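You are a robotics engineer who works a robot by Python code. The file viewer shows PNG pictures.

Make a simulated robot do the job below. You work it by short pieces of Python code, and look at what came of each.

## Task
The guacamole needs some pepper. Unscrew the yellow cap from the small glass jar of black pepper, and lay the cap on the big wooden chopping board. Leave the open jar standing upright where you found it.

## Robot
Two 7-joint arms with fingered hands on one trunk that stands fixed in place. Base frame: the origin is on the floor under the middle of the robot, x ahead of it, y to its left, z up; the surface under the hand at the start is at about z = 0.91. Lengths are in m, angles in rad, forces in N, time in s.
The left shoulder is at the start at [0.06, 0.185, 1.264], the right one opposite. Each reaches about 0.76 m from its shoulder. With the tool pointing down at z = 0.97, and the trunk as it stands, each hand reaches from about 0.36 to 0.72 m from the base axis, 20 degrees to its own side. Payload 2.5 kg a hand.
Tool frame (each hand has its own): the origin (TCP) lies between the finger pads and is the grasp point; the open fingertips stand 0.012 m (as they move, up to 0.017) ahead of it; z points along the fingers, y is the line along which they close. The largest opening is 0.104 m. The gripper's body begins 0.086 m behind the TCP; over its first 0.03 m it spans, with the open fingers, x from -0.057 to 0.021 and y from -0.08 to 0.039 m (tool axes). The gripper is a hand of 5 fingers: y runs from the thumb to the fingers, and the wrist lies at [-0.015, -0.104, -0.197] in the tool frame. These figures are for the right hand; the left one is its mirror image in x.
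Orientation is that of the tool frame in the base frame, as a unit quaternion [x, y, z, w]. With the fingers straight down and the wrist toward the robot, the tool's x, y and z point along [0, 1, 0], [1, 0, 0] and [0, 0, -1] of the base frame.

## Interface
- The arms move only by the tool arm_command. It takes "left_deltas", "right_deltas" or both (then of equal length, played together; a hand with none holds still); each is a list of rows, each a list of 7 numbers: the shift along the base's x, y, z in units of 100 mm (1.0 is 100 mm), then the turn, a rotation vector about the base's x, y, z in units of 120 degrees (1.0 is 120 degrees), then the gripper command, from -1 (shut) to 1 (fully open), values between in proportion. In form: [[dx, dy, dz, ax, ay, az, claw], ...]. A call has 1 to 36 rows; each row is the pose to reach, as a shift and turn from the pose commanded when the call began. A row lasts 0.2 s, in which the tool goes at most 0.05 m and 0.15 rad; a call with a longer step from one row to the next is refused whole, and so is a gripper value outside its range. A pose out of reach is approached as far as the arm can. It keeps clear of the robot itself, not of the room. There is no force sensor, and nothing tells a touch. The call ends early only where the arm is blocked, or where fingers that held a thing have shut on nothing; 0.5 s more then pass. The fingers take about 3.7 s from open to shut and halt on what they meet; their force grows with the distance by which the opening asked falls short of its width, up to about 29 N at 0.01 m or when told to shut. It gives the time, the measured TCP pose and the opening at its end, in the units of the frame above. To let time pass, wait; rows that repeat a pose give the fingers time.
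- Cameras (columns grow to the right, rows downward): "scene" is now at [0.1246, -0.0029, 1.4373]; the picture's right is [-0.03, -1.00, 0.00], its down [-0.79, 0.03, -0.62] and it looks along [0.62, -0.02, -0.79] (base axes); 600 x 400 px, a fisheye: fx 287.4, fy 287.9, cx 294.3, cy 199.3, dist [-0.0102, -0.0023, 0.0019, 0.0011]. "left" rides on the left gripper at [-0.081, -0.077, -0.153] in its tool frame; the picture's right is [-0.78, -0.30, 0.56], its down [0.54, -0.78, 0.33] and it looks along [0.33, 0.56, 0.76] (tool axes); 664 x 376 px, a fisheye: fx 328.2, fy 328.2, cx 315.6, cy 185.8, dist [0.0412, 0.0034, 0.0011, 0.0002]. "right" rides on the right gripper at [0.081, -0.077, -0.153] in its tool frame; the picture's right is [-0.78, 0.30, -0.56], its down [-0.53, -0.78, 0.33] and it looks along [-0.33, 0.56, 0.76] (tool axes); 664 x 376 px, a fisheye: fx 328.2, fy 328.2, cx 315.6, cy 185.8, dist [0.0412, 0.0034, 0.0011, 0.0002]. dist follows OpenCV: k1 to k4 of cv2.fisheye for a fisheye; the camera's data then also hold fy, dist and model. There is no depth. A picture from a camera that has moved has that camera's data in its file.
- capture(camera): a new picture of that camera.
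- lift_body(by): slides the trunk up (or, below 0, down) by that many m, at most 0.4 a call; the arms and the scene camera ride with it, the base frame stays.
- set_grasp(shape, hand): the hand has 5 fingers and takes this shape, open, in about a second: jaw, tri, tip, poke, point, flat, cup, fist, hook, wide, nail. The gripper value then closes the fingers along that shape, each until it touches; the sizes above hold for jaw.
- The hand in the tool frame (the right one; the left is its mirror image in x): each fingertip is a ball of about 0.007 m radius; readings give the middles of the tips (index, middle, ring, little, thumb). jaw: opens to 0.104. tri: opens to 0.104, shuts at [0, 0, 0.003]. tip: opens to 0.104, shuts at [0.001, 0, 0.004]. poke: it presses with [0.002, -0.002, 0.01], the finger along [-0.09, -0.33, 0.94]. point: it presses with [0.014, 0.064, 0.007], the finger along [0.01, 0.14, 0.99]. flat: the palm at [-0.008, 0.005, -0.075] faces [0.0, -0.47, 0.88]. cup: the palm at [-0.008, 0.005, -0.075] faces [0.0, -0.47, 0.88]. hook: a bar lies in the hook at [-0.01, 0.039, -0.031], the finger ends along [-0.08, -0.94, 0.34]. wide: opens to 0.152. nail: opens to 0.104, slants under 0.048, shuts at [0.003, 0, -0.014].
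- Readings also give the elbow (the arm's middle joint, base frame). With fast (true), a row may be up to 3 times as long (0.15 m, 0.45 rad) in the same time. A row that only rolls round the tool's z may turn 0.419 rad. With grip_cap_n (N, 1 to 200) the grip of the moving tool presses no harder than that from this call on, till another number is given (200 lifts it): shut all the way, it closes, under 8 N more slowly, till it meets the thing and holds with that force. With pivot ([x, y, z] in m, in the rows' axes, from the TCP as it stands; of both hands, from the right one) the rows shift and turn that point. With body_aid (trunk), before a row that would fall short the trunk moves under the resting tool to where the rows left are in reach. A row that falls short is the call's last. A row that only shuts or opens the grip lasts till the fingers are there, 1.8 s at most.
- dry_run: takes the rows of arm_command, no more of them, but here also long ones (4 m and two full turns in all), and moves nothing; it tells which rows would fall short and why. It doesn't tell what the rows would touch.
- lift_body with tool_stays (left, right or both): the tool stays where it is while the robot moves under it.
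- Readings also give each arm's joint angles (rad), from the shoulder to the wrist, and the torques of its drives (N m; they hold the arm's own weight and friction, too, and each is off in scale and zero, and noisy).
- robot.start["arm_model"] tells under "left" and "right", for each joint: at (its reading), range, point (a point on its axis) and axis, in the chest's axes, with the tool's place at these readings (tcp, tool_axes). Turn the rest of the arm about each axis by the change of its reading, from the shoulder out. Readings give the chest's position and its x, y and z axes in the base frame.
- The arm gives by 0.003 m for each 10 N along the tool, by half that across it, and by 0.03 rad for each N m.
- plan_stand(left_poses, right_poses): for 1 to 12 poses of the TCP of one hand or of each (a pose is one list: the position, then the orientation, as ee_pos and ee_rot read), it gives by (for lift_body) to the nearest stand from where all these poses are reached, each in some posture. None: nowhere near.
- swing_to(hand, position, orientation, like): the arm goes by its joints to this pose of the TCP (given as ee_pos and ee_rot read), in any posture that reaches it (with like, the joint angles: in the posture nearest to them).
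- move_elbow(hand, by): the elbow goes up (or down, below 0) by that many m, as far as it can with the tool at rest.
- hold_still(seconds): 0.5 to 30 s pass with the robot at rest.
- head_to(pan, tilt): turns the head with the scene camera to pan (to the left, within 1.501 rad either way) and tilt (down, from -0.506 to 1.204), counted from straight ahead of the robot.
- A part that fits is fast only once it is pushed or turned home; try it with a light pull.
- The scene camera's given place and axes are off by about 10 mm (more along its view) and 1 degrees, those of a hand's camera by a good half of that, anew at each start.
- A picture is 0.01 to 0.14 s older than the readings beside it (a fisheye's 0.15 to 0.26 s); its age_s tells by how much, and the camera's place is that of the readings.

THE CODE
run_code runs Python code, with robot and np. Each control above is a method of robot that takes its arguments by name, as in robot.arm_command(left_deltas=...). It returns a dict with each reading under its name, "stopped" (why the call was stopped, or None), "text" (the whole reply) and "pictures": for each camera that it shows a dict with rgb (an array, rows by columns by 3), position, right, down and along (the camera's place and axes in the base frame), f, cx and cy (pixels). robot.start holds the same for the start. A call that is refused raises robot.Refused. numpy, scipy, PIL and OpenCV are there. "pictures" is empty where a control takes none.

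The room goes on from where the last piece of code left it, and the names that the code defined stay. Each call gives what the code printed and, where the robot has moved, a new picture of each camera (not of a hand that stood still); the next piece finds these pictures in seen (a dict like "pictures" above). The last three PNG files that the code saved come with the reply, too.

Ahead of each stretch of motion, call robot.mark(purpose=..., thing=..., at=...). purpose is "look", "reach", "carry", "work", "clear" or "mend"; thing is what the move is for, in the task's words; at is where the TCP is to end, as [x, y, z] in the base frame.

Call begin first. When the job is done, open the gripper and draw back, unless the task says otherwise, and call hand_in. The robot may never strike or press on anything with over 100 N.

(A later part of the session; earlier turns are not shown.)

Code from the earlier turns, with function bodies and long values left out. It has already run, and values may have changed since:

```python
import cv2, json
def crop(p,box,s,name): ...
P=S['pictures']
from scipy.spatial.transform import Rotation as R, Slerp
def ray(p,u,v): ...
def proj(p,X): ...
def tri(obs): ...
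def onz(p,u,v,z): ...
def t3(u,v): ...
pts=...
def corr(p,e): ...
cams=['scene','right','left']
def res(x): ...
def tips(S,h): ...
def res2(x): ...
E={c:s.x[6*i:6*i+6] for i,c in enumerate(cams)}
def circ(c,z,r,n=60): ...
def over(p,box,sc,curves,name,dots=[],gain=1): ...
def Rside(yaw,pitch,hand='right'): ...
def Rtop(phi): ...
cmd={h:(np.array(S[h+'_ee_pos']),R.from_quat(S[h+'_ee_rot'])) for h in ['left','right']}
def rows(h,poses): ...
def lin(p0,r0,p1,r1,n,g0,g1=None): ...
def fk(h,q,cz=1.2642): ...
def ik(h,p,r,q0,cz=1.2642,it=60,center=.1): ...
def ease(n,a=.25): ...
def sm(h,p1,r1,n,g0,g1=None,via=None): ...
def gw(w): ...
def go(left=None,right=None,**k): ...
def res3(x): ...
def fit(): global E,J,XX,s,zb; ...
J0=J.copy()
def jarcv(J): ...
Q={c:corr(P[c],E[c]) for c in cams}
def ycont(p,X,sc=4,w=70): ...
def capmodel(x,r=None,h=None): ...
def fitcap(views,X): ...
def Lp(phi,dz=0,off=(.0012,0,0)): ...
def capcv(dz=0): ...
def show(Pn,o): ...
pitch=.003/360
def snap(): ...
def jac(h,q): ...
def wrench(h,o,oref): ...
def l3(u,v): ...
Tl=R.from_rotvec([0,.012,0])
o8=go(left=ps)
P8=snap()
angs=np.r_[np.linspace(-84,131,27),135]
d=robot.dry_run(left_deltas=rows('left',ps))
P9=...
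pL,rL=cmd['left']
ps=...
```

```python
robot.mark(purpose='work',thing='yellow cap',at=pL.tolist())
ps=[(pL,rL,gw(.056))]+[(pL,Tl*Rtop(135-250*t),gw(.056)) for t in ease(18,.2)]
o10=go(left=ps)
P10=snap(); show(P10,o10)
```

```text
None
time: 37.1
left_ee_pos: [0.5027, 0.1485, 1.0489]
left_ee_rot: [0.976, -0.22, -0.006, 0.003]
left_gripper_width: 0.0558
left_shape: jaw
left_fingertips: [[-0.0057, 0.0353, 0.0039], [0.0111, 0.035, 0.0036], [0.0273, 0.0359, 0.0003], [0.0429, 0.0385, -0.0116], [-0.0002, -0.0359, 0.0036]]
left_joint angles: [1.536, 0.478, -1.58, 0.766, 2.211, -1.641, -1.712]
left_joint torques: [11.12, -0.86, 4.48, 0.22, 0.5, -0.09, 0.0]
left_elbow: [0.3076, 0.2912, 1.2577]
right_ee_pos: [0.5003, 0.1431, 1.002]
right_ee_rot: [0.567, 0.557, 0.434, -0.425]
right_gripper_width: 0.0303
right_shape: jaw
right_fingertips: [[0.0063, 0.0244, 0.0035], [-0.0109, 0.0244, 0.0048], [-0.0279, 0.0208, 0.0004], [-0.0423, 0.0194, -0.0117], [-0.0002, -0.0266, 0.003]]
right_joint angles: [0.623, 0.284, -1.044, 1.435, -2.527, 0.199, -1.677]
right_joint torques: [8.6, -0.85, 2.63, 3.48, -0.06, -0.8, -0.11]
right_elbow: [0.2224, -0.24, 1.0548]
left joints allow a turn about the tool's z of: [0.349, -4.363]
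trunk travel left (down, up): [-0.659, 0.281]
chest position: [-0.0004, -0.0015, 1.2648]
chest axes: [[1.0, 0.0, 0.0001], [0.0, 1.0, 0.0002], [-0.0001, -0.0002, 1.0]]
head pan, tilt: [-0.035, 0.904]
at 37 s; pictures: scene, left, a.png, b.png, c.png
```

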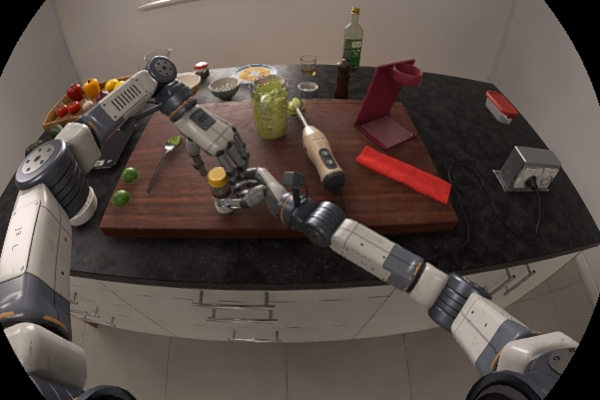

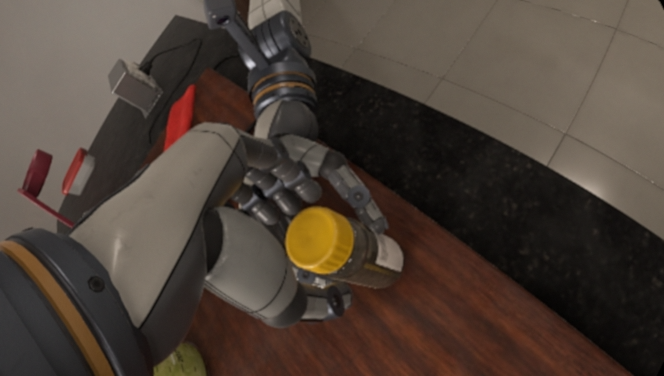

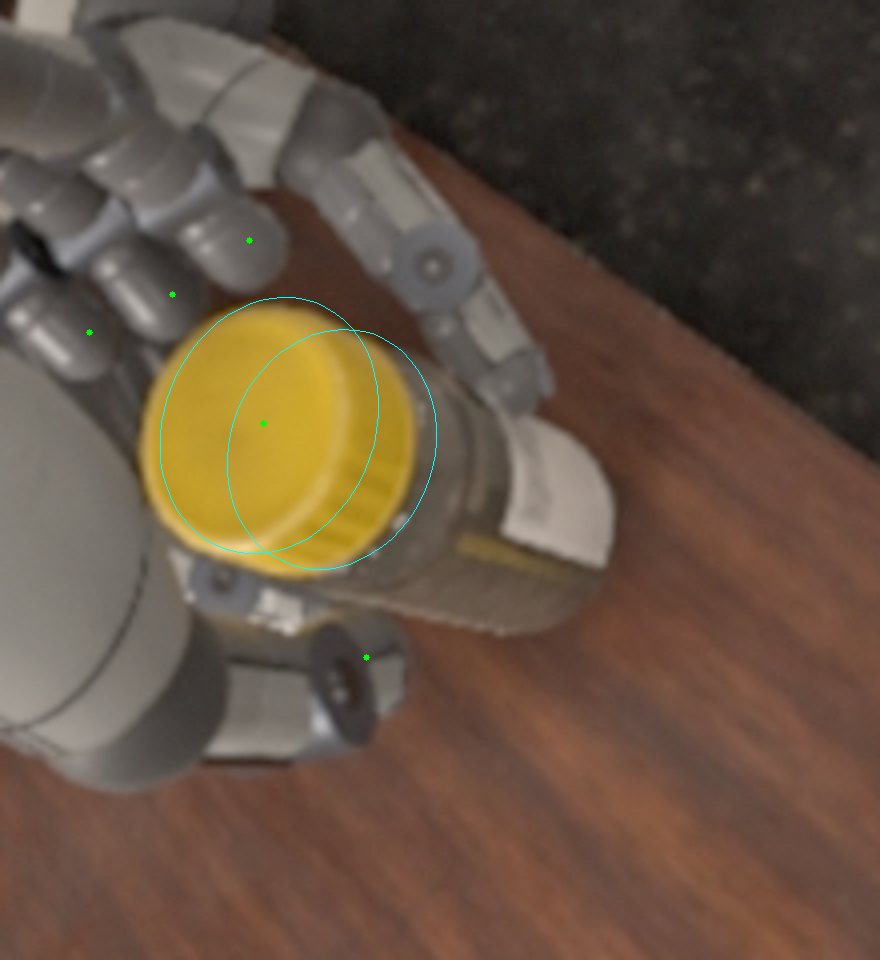

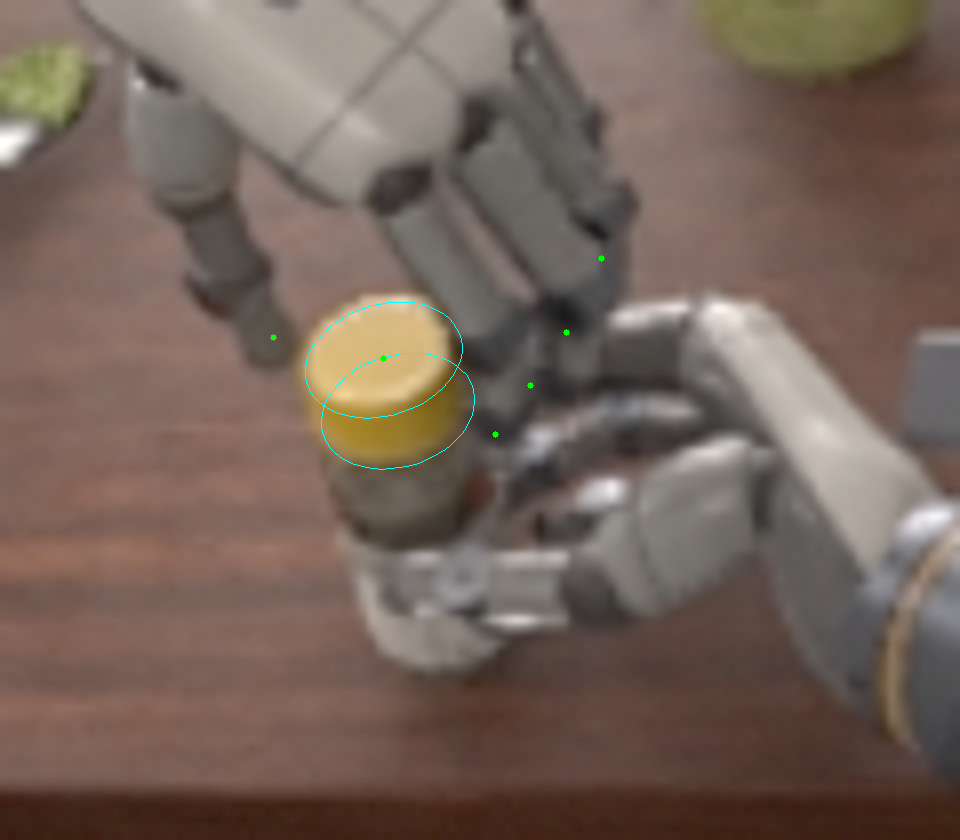

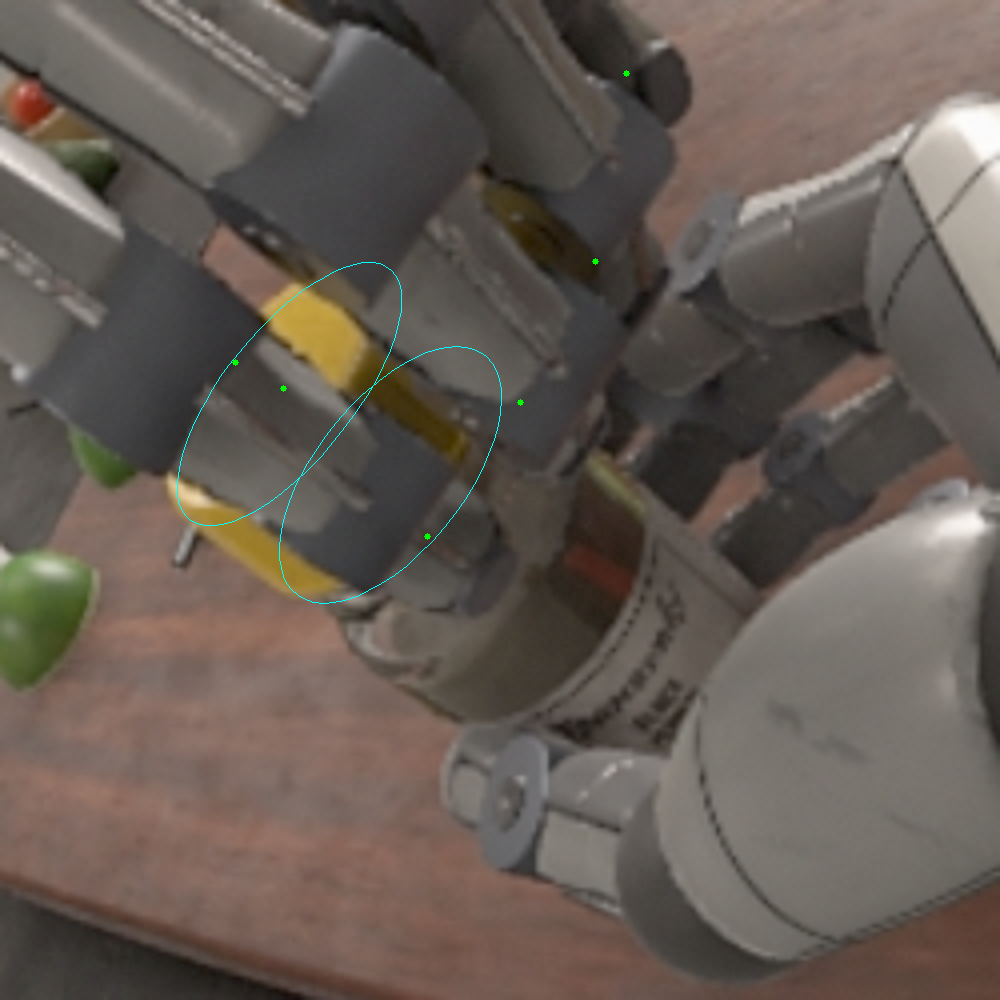

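```python
Jc=np.array([.5015,.1483,1.0525]); pitch=.0033/360
dzf=lambda a:.0022+(a+115)*pitch
angs=np.r_[-112,-106,np.linspace(-98,90,24),95]
ps=[(*Lp(-115,dzf(-115)),gw(.05)),(*Lp(-115,dzf(-115)),-1)]+[(*Lp(a,dzf(a)),-1) for a in angs]+[(*Lp(95,dzf(95)+z),-1) for z in (.002,.004)]
d=robot.dry_run(left_deltas=rows('left',ps+[(*Lp(95,.04),-1)])); print(d['text'])
if d['text'].startswith('every'):
    robot.mark(purpose='work',thing='yellow cap',at=ps[-1][0].tolist())
    o11=go(left=ps); print(ps[-1][0])
    P11=snap(); show(P11,o11)
```

```text
every row is in reach
left fingertips at the last pose, as now bent (base frame): [[0.506, 0.184, 1.082], [0.489, 0.182, 1.082], [0.473, 0.181, 1.086], [0.457, 0.182, 1.098], [0.506, 0.113, 1.083]]
None
time: 44.6
left_ee_pos: [0.5022, 0.1487, 1.0526]
left_ee_rot: [-0.045, 0.999, 0.002, -0.006]
left_gripper_width: 0.0267
left_shape: jaw
left_fingertips: [[-0.0073, 0.0244, 0.0034], [0.0099, 0.0235, 0.0045], [0.0274, 0.0164, -0.0002], [0.0425, 0.0207, -0.0111], [-0.0005, -0.0215, 0.0015]]
left_joint angles: [1.778, 0.22, -1.993, 1.189, 1.553, -1.854, 2.532]
left_joint torques: [10.84, -0.12, 3.97, -2.13, -0.6, -0.65, 0.0]
left_elbow: [0.321, 0.2267, 1.3129]
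right_ee_pos: [0.5003, 0.1438, 1.0017]
right_ee_rot: [0.566, 0.557, 0.434, -0.425]
right_gripper_width: 0.0297
right_shape: jaw
right_fingertips: [[0.0063, 0.0244, 0.0035], [-0.0109, 0.0244, 0.0048], [-0.0279, 0.0208, 0.0004], [-0.0423, 0.0194, -0.0117], [0.0013, -0.0264, 0.0027]]
right_joint angles: [0.625, 0.283, -1.044, 1.433, -2.527, 0.199, -1.679]
right_joint torques: [7.65, -0.94, 2.76, 3.94, -0.07, -0.95, -0.14]
right_elbow: [0.2224, -0.24, 1.0548]
left joints allow a turn about the tool's z of: [4.014, -0.698]
trunk travel left (down, up): [-0.659, 0.281]
chest position: [-0.0003, -0.0014, 1.2648]
chest axes: [[1.0, 0.0, 0.0], [0.0, 1.0, 0.0], [0.0, 0.0, 1.0]]
head pan, tilt: [-0.035, 0.904]
[0.5027 0.1484 1.0541]
at 45 s; pictures: scene, left, a.png, b.png, c.png
```

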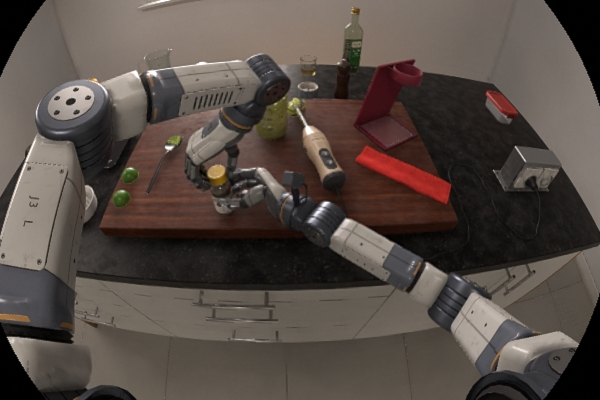

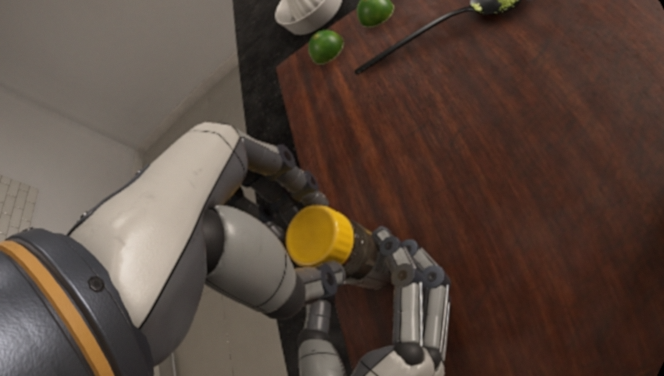

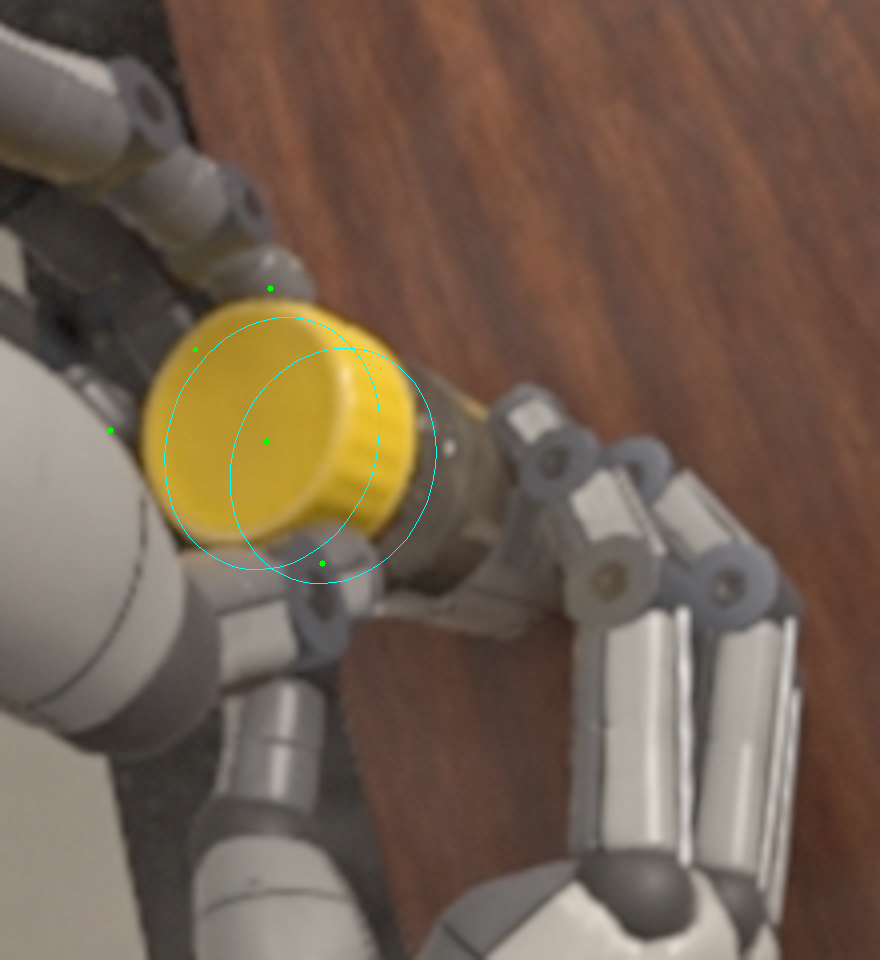

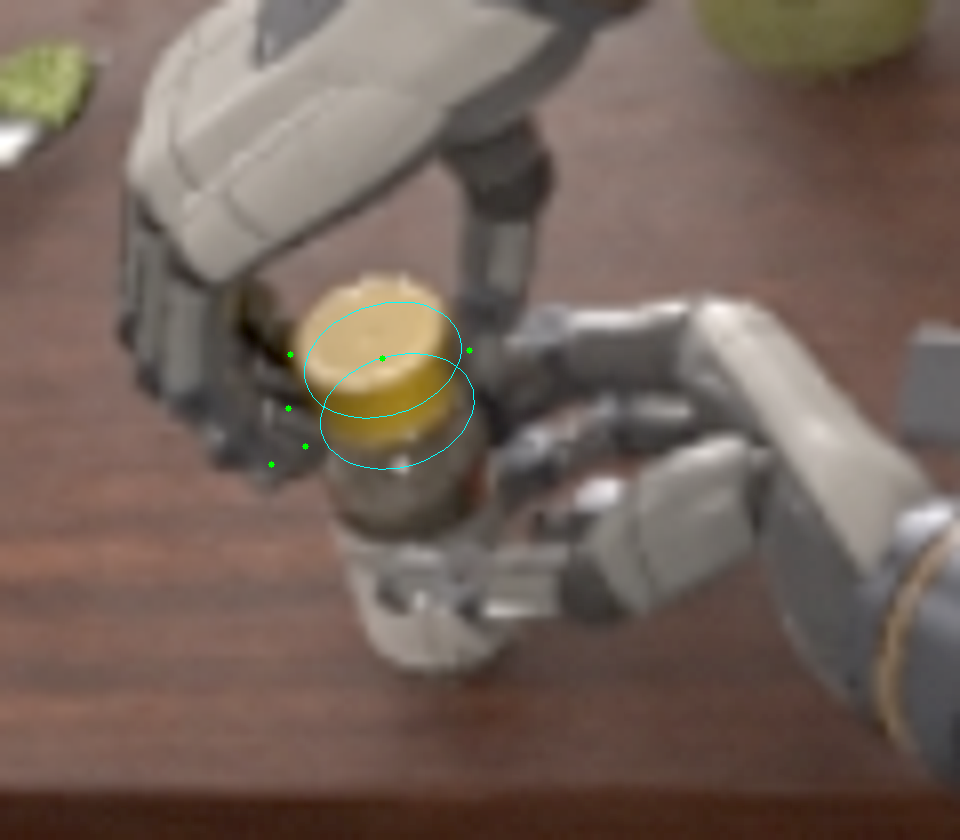

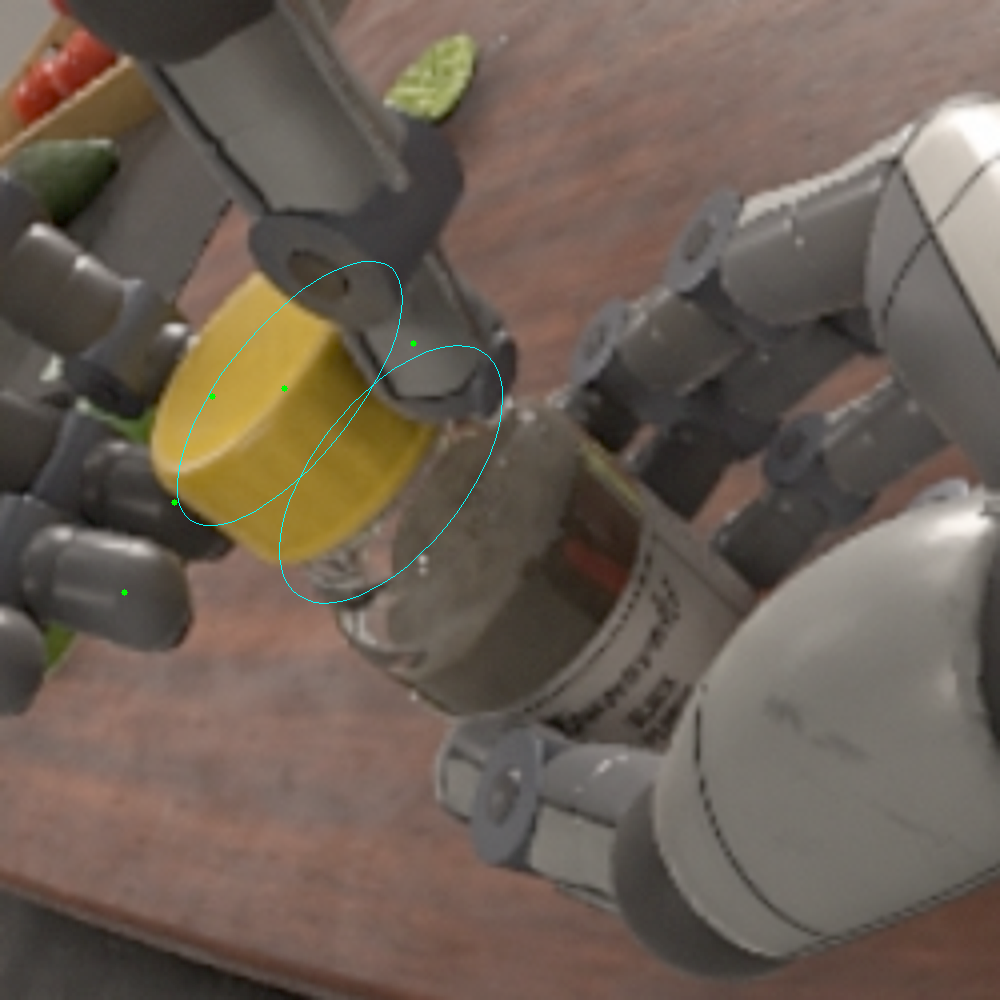

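```python
robot.mark(purpose='carry',thing='yellow cap',at=[.55,.26,.962])
ps=[(*Lp(95,dzf(95)+z),-1) for z in (.007,.012,.02,.028,.034)]
o12=go(left=ps)
P12=snap(); show(P12,o12)
```

```text
None
time: 45.9
left_ee_pos: [0.5034, 0.1489, 1.0847]
left_ee_rot: [-0.044, 0.999, 0.001, -0.005]
left_gripper_width: 0.0268
left_shape: jaw
left_fingertips: [[-0.0073, 0.0244, 0.0034], [0.0099, 0.0235, 0.0045], [0.0274, 0.0164, -0.0002], [0.0425, 0.0207, -0.0111], [-0.0005, -0.0215, 0.0015]]
left_joint angles: [1.831, 0.227, -1.962, 1.183, 1.567, -1.909, 2.498]
left_joint torques: [9.98, -0.5, 4.06, -1.43, -0.31, -0.58, 0.0]
left_elbow: [0.3185, 0.2269, 1.3262]
right_ee_pos: [0.5001, 0.1432, 1.0017]
right_ee_rot: [0.567, 0.557, 0.434, -0.425]
right_gripper_width: 0.0304
right_shape: jaw
right_fingertips: [[0.0071, 0.0227, 0.0036], [-0.0109, 0.0244, 0.0048], [-0.0279, 0.0208, 0.0004], [-0.0423, 0.0194, -0.0117], [-0.0002, -0.027, 0.0028]]
right_joint angles: [0.623, 0.284, -1.044, 1.435, -2.527, 0.199, -1.677]
right_joint torques: [8.6, -1.59, 3.09, 3.7, -0.11, -1.01, -0.13]
right_elbow: [0.2224, -0.24, 1.0548]
left joints allow a turn about the tool's z of: [4.014, -0.698]
trunk travel left (down, up): [-0.659, 0.281]
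chest position: [-0.0005, -0.0014, 1.2648]
chest axes: [[1.0, 0.0, 0.0002], [0.0, 1.0, 0.0], [-0.0002, 0.0, 1.0]]
head pan, tilt: [-0.035, 0.904]
at 46 s; pictures: scene, left, a.png, b.png, c.png
```

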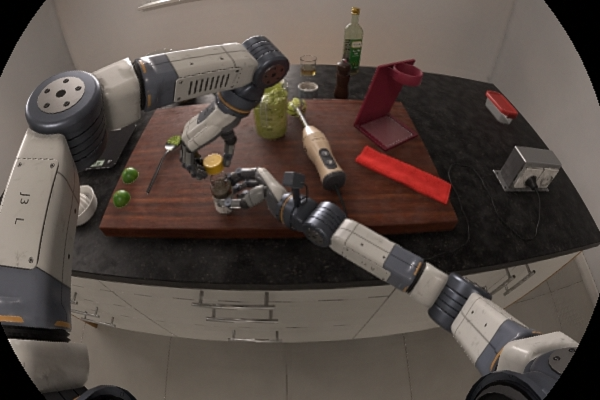

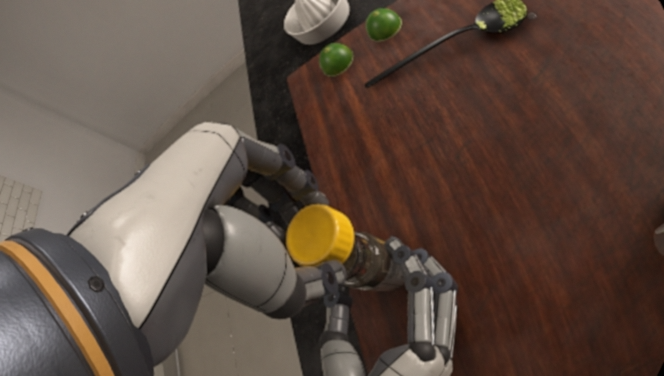

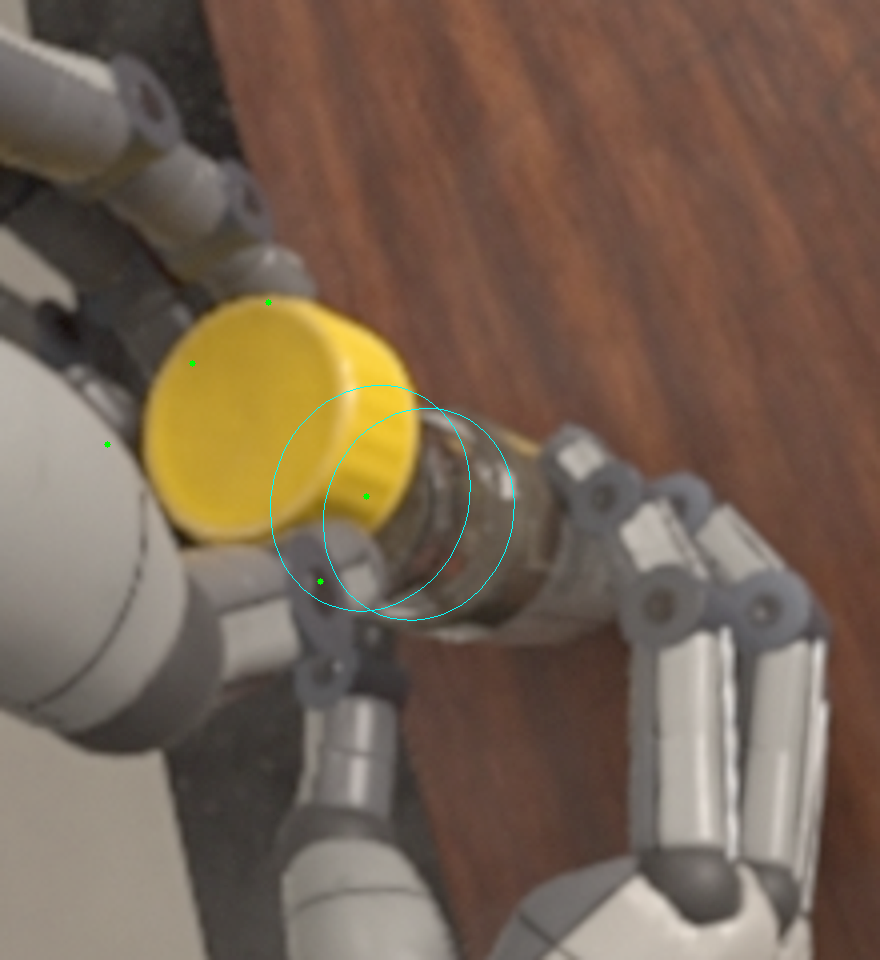

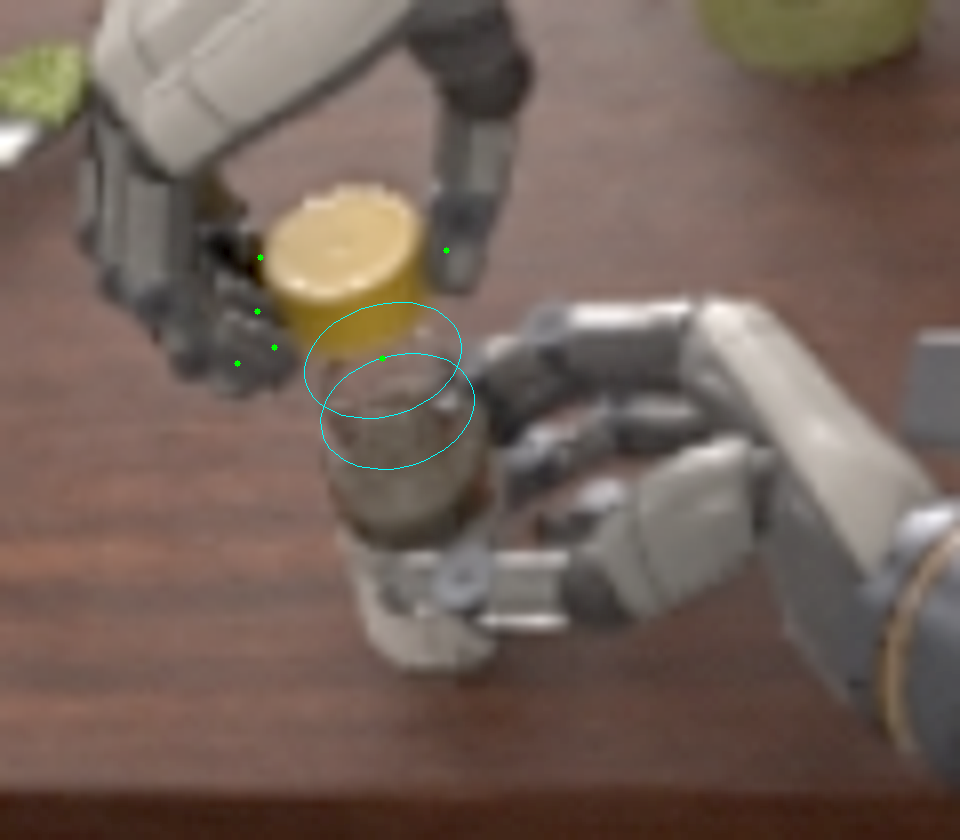

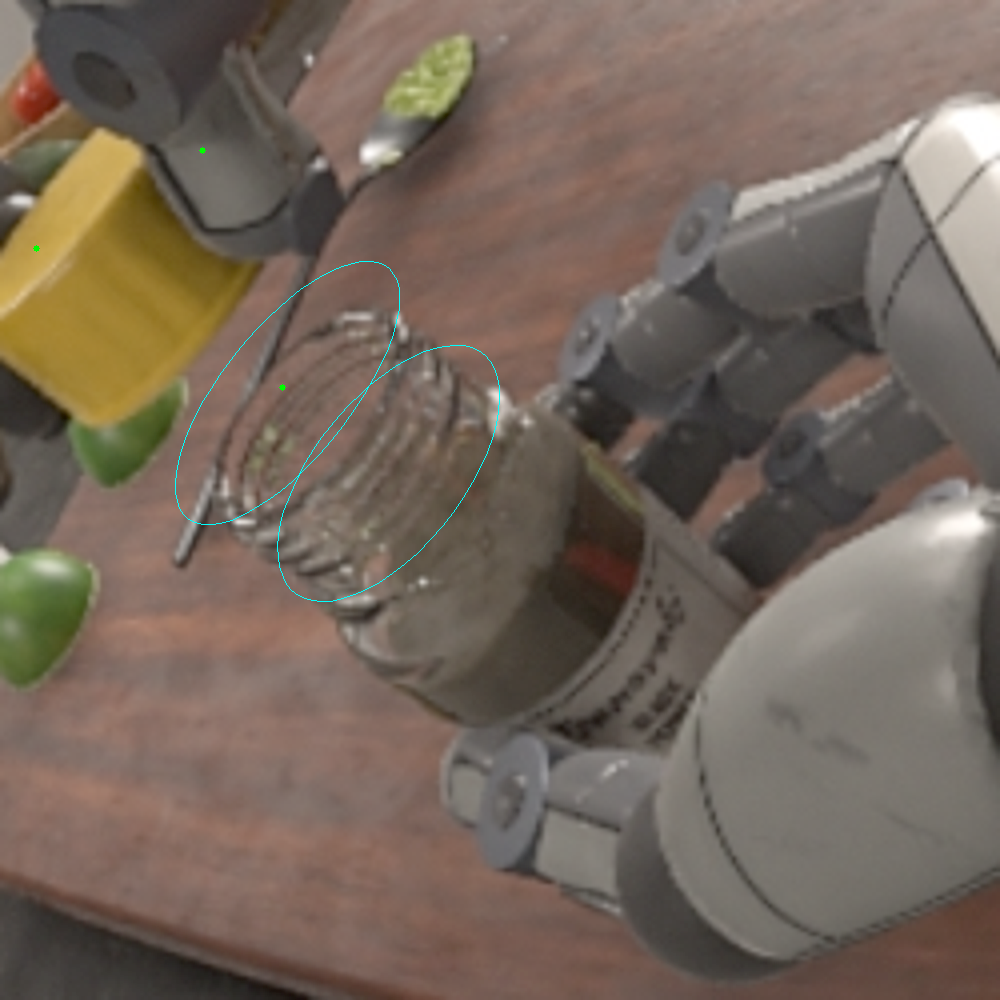

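```python
D=np.array([.535,.268,.9612]); rD=Rtop(0)
ps=sm('left',D+[0,0,.012],rD,15,-1,via=[.535,.275,1.105])+[(D+[0,0,z],rD,-1) for z in (.007,.003,0)]
d=robot.dry_run(left_deltas=rows('left',ps)); print(d['text'])
if d['text'].startswith('every'):
    robot.mark(purpose='carry',thing='yellow cap',at=D.tolist())
    o13=go(left=ps)
    P13=snap(); Q13={c:corr(P13[c],E[c]) for c in cams}
    over(Q13['left'],(250,160,430,340),5,[],'a.png',gain=1.5)
    u,v=proj(Q13['right'],D)[0].astype(int)
    over(Q13['right'],(u-60,v-60,u+60,v+60),8,[circ(D,.9496,.019)],'c.png',gain=1.5)
```

```text
every row is in reach
left fingertips at the last pose, as now bent (base frame): [[0.559, 0.261, 0.957], [0.558, 0.278, 0.957], [0.552, 0.295, 0.961], [0.555, 0.311, 0.973], [0.513, 0.267, 0.959]]
None
time: 49.8
left_ee_pos: [0.535, 0.2676, 0.9622]
left_ee_rot: [0.706, 0.708, 0.0, -0.001]
left_gripper_width: 0.0272
left_shape: jaw
left_fingertips: [[-0.0061, 0.0239, 0.0042], [0.0109, 0.0225, 0.0043], [0.0274, 0.0164, -0.0002], [0.0425, 0.0207, -0.0111], [0.0014, -0.0216, 0.0018]]
left_joint angles: [1.696, 0.969, -2.135, 1.604, 1.03, -0.648, 1.007]
left_joint torques: [7.5, -1.6, 6.13, -1.0, -0.32, 0.51, 0.01]
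left_elbow: [0.227, 0.3983, 1.2734]
right_ee_pos: [0.5003, 0.1433, 1.0017]
right_ee_rot: [0.567, 0.557, 0.434, -0.425]
right_gripper_width: 0.0304
right_shape: jaw
right_fingertips: [[0.0071, 0.0244, 0.0034], [-0.0109, 0.0244, 0.0048], [-0.0262, 0.022, -0.0005], [-0.0423, 0.0194, -0.0117], [-0.0002, -0.027, 0.0028]]
right_joint angles: [0.623, 0.284, -1.042, 1.436, -2.527, 0.201, -1.677]
right_joint torques: [8.78, -1.38, 3.0, 4.09, -0.03, -1.12, -0.12]
right_elbow: [0.223, -0.244, 1.0542]
left joints allow a turn about the tool's z of: [0.175, -2.094]
trunk travel left (down, up): [-0.659, 0.281]
chest position: [0.0003, -0.0001, 1.2641]
chest axes: [[1.0, 0.0, 0.0001], [0.0, 1.0, 0.0], [-0.0001, 0.0, 1.0]]
head pan, tilt: [-0.035, 0.904]
at 50 s; pictures: scene, left, a.png, c.png
```

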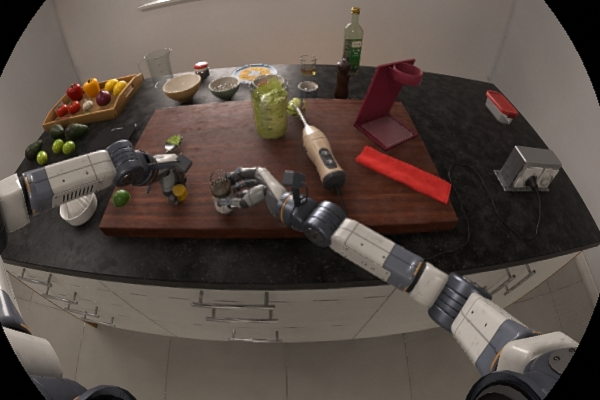

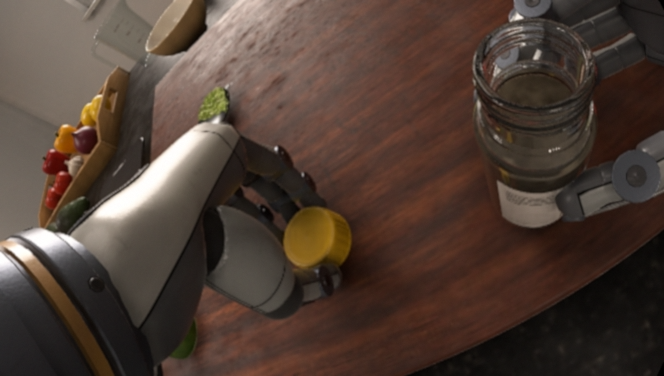

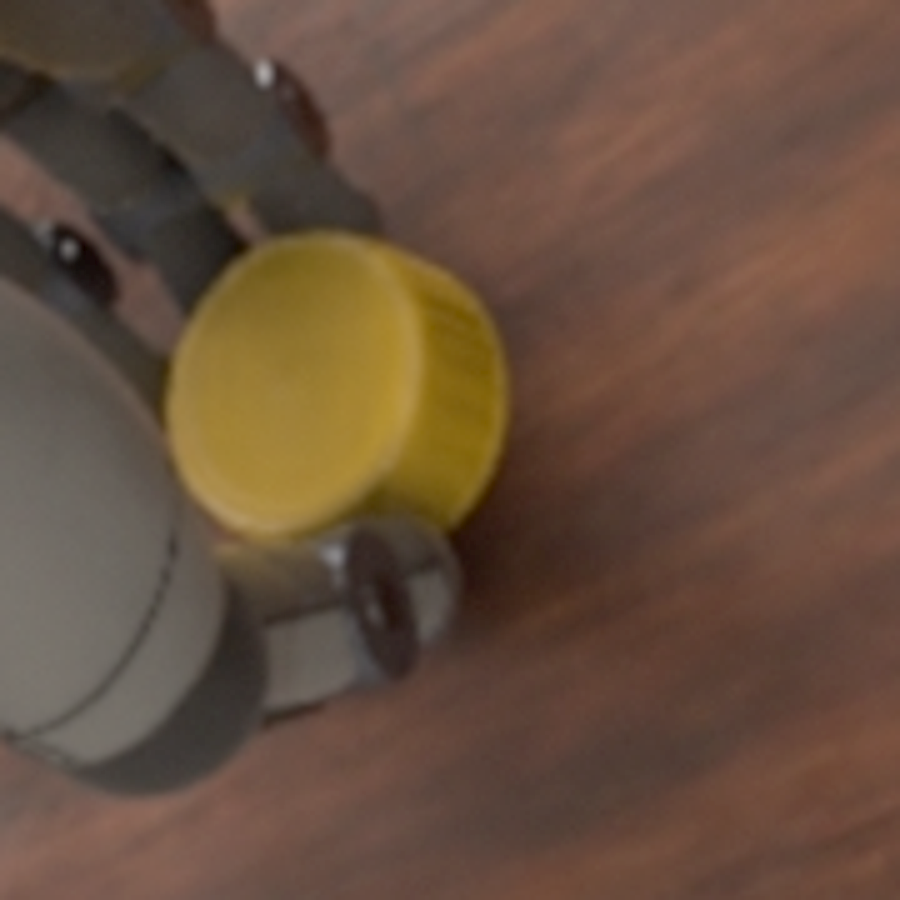

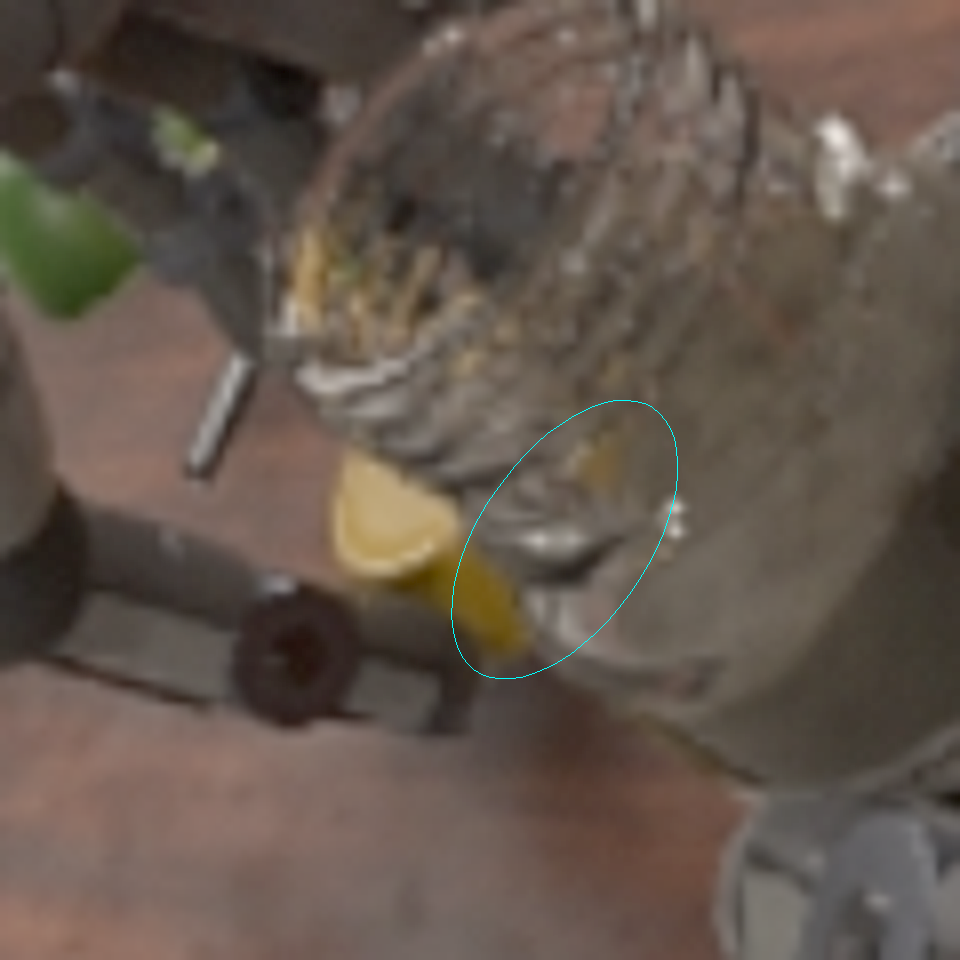

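```python
def ortho(p,z,x0=.50,x1=.64,y0=.185,y1=.24,st=.0007):
    xs=np.arange(x0,x1,st);ys=np.arange(y0,y1,st);X,Y=np.meshgrid(xs,ys); uv=proj(p,np.stack([X.ravel(),Y.ravel(),np.full(X.size,z)],1)).astype(np.float32)
    g=cv2.remap(np.log(p['rgb'][...,0].astype(np.float32)+5),uv[:,0].reshape(X.shape),uv[:,1].reshape(X.shape),cv2.INTER_LINEAR)
    g=cv2.GaussianBlur(g,(0,0),1.2)-cv2.GaussianBlur(g,(0,0),8); return (g-g.mean())/g.std()
for nm,pp in (('P12',P12['left']),('P9',P9['left']),('P0',P['left'])):
    zs=np.arange(.935,.965,.001); sc=[(ortho(Q13['left'],z,x0=.53)*ortho(corr(pp,E['left']),z,x0=.53)).mean() for z in zs]; print(nm,zs[np.argmax(sc)],max(sc))
print(tri([(Q13['right'],(u-60+197/8-.5,v-60+470/8-.5)),(corr(P12['left'],E['left']),(365,85)),(corr(P9['left'],E['left']),(485,54)),(Q['left'],pts['spoonend']['left'])]))
```

```text
P12 0.9500000000000001 0.8000552
P9 0.9500000000000001 0.8995918
P0 0.9460000000000001 0.90468657
(array([0.5493, 0.3629, 0.9542]), [array([-2.3, -1.2]), array([1.3, 2.8]), array([ 1.6, -0.8]), array([0. , 0.7])])
at 50 s; pictures: none, as the robot has not moved
```

```python
pR,rR=cmd['right']; pL,rL=cmd['left']
eL=np.array([.49,.35,1.14]); eR=np.array([.49,.02,1.11])
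pl_=[(pL,rL,gw(.066))]+sm('left',eL,rL,10,gw(.066),1,via=[.535,.268,1.09])
pr=[(pR,rR,gw(.076))]+sm('right',eR,rR,10,gw(.076),1,via=[.5,.05,1.025])
d=robot.dry_run(left_deltas=rows('left',pl_),right_deltas=rows('right',pr)); print(d['text'])
if d['text'].startswith('every'):
    robot.mark(purpose='clear',thing='yellow cap and open pepper jar',at=eL.tolist())
    o14=go(left=pl_,right=pr)
    P14=snap(); Q14={c:corr(P14[c],E[c]) for c in cams}
    over(Q14['scene'],(140,140,270,240),8,[circ(J0,.95,.022),circ(J0,1.047,.017)],'a.png',gain=1.4)
    crop(P14['scene'],(0,0,600,400),3,'b.png')
```

```text
every row is in reach
left fingertips at the last pose, as now bent (base frame): [[0.514, 0.344, 1.136], [0.513, 0.361, 1.136], [0.507, 0.377, 1.14], [0.51, 0.393, 1.152], [0.468, 0.352, 1.138]]
right fingertips at the last pose, as now bent (base frame): [[0.514, 0.025, 1.116], [0.514, 0.02, 1.098], [0.511, 0.012, 1.084], [0.51, -0.003, 1.072], [0.463, 0.023, 1.109]]
None
time: 53.3
left_ee_pos: [0.4904, 0.3499, 1.1394]
left_ee_rot: [0.706, 0.708, 0.0, -0.001]
left_gripper_width: 0.0945
left_shape: jaw
left_fingertips: [[-0.0061, 0.0578, 0.0031], [0.0107, 0.0584, 0.0037], [0.0285, 0.0599, 0.0006], [0.043, 0.0567, -0.0187], [0.0004, -0.0595, 0.0009]]
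left_joint angles: [2.135, 1.307, -1.984, 1.705, 1.47, -1.087, 0.431]
left_joint torques: [6.25, -3.89, 6.91, -1.02, -0.23, 0.71, 0.05]
left_elbow: [0.1395, 0.4421, 1.3034]
right_ee_pos: [0.4897, 0.0178, 1.1098]
right_ee_rot: [0.566, 0.556, 0.435, -0.425]
right_gripper_width: 0.1032
right_shape: jaw
right_fingertips: [[0.0065, 0.0568, 0.0026], [-0.0111, 0.0585, 0.0044], [-0.0286, 0.0602, 0.0001], [-0.0423, 0.0568, -0.0194], [-0.0005, -0.0588, 0.0022]]
right_joint angles: [0.831, 0.822, -1.077, 1.89, -2.194, 0.276, -1.588]
right_joint torques: [8.56, 1.11, 4.39, 2.3, -0.07, -1.22, -0.17]
right_elbow: [0.2117, -0.3719, 1.1426]
left joints allow a turn about the tool's z of: [1.571, -2.443]
right joints allow a turn about the tool's z of: [2.793, -2.094]
trunk travel left (down, up): [-0.659, 0.281]
chest position: [-0.0002, -0.0006, 1.2646]
chest axes: [[1.0, 0.0, 0.0001], [0.0, 1.0, 0.0], [-0.0001, 0.0, 1.0]]
head pan, tilt: [-0.035, 0.904]
at 54 s; pictures: scene, right, left, a.png, b.png
```

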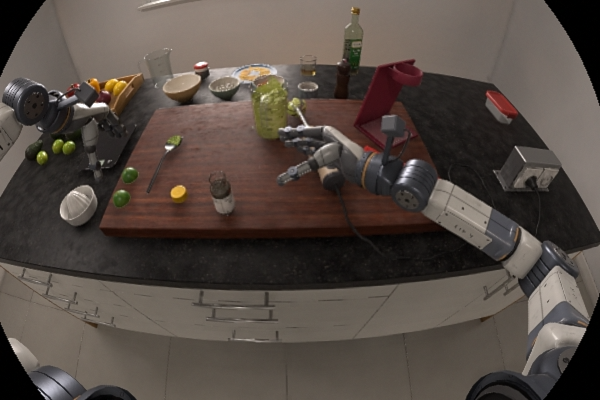

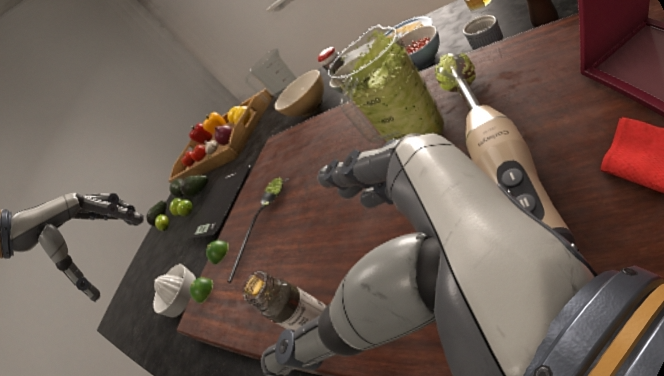

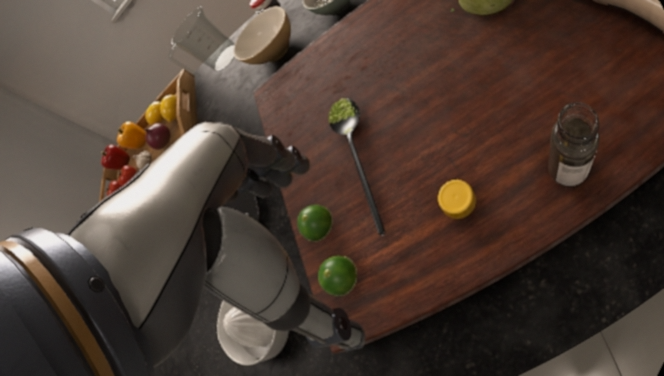

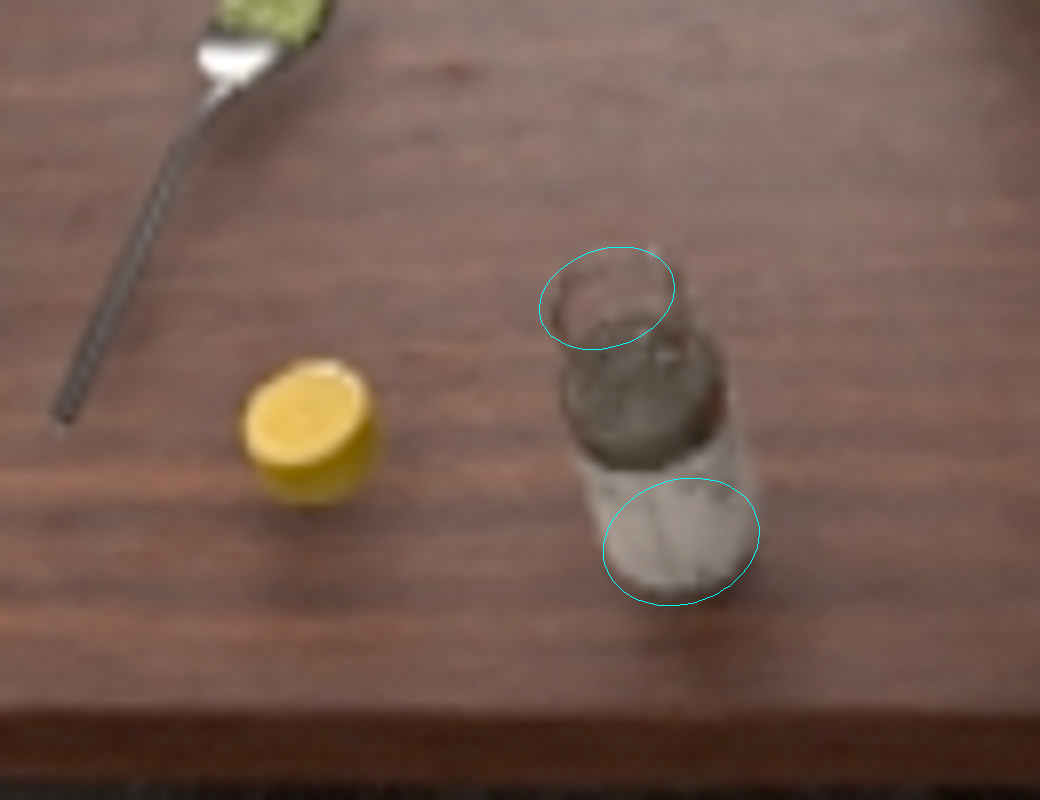

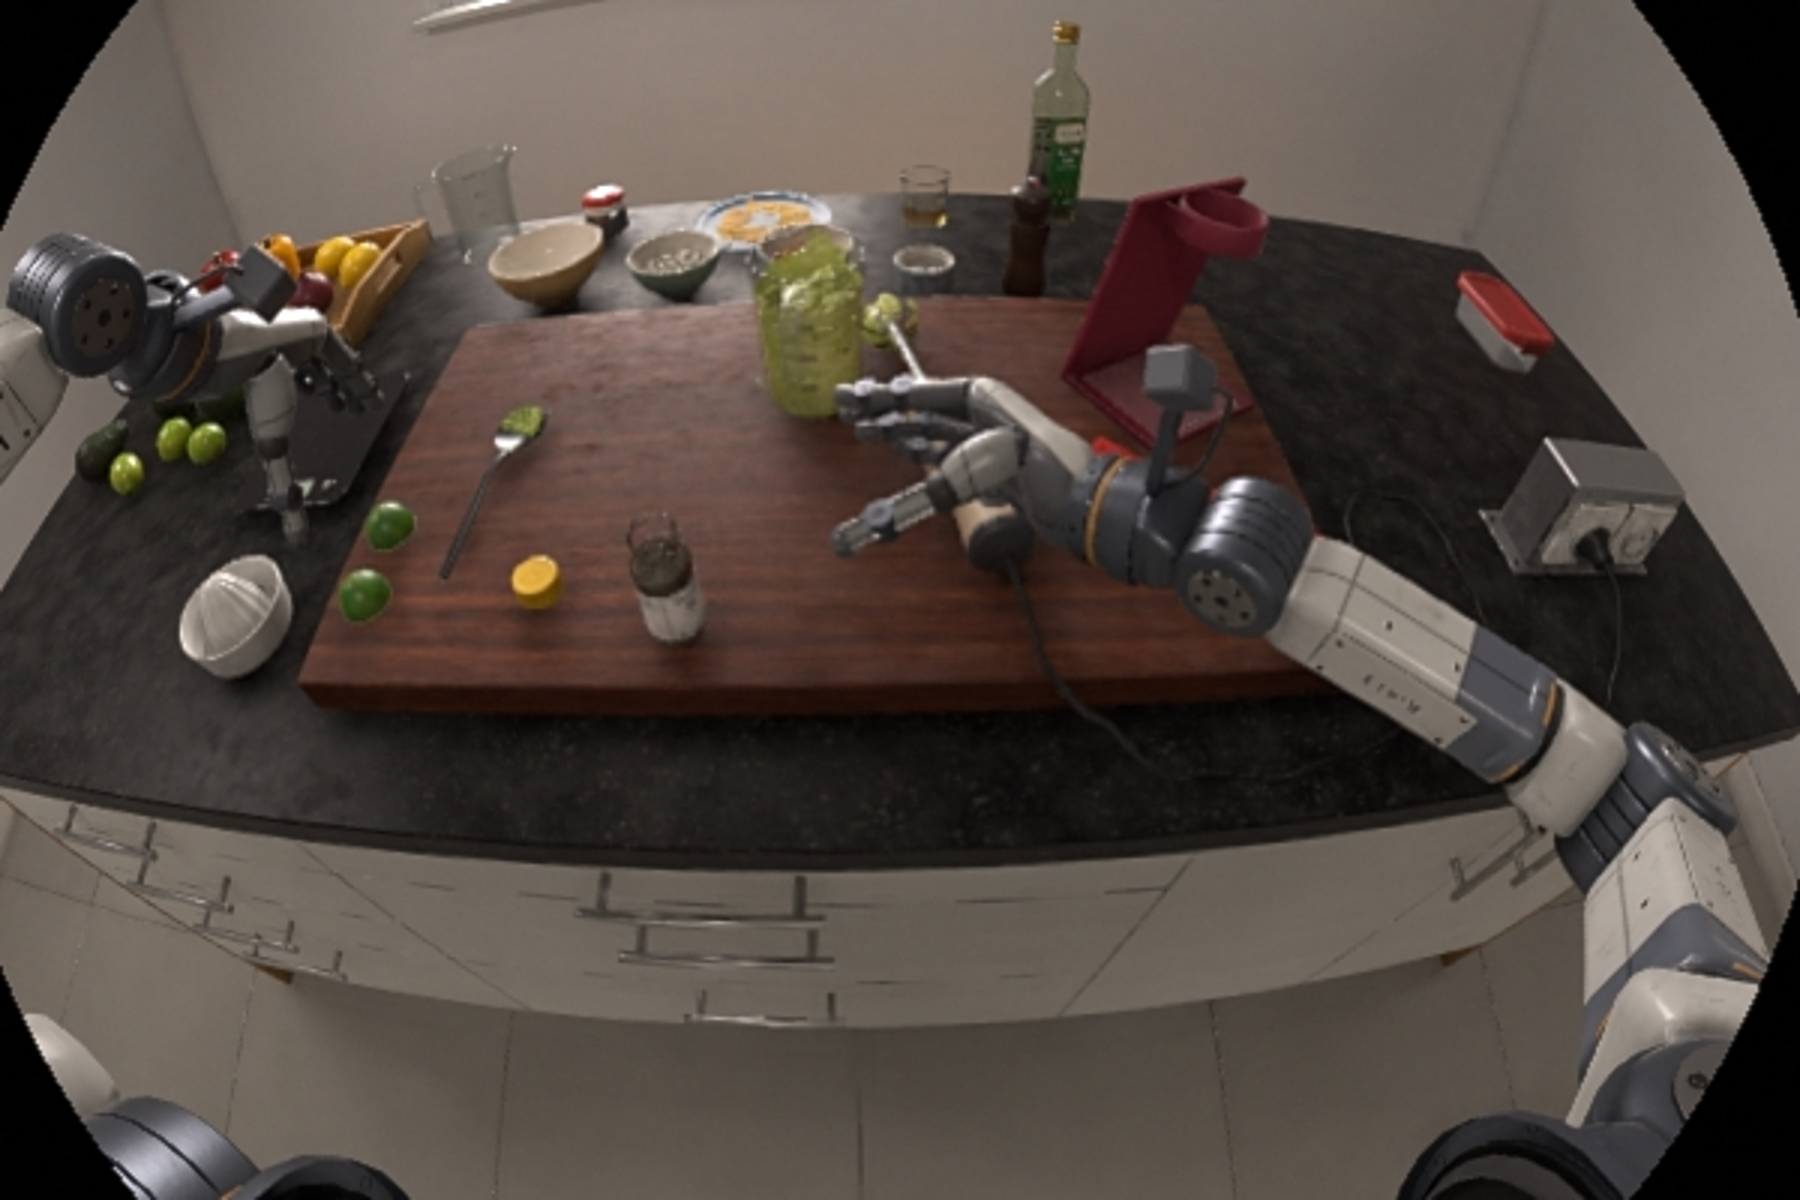

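Request:
hand_in()

```text
Handed in.
```

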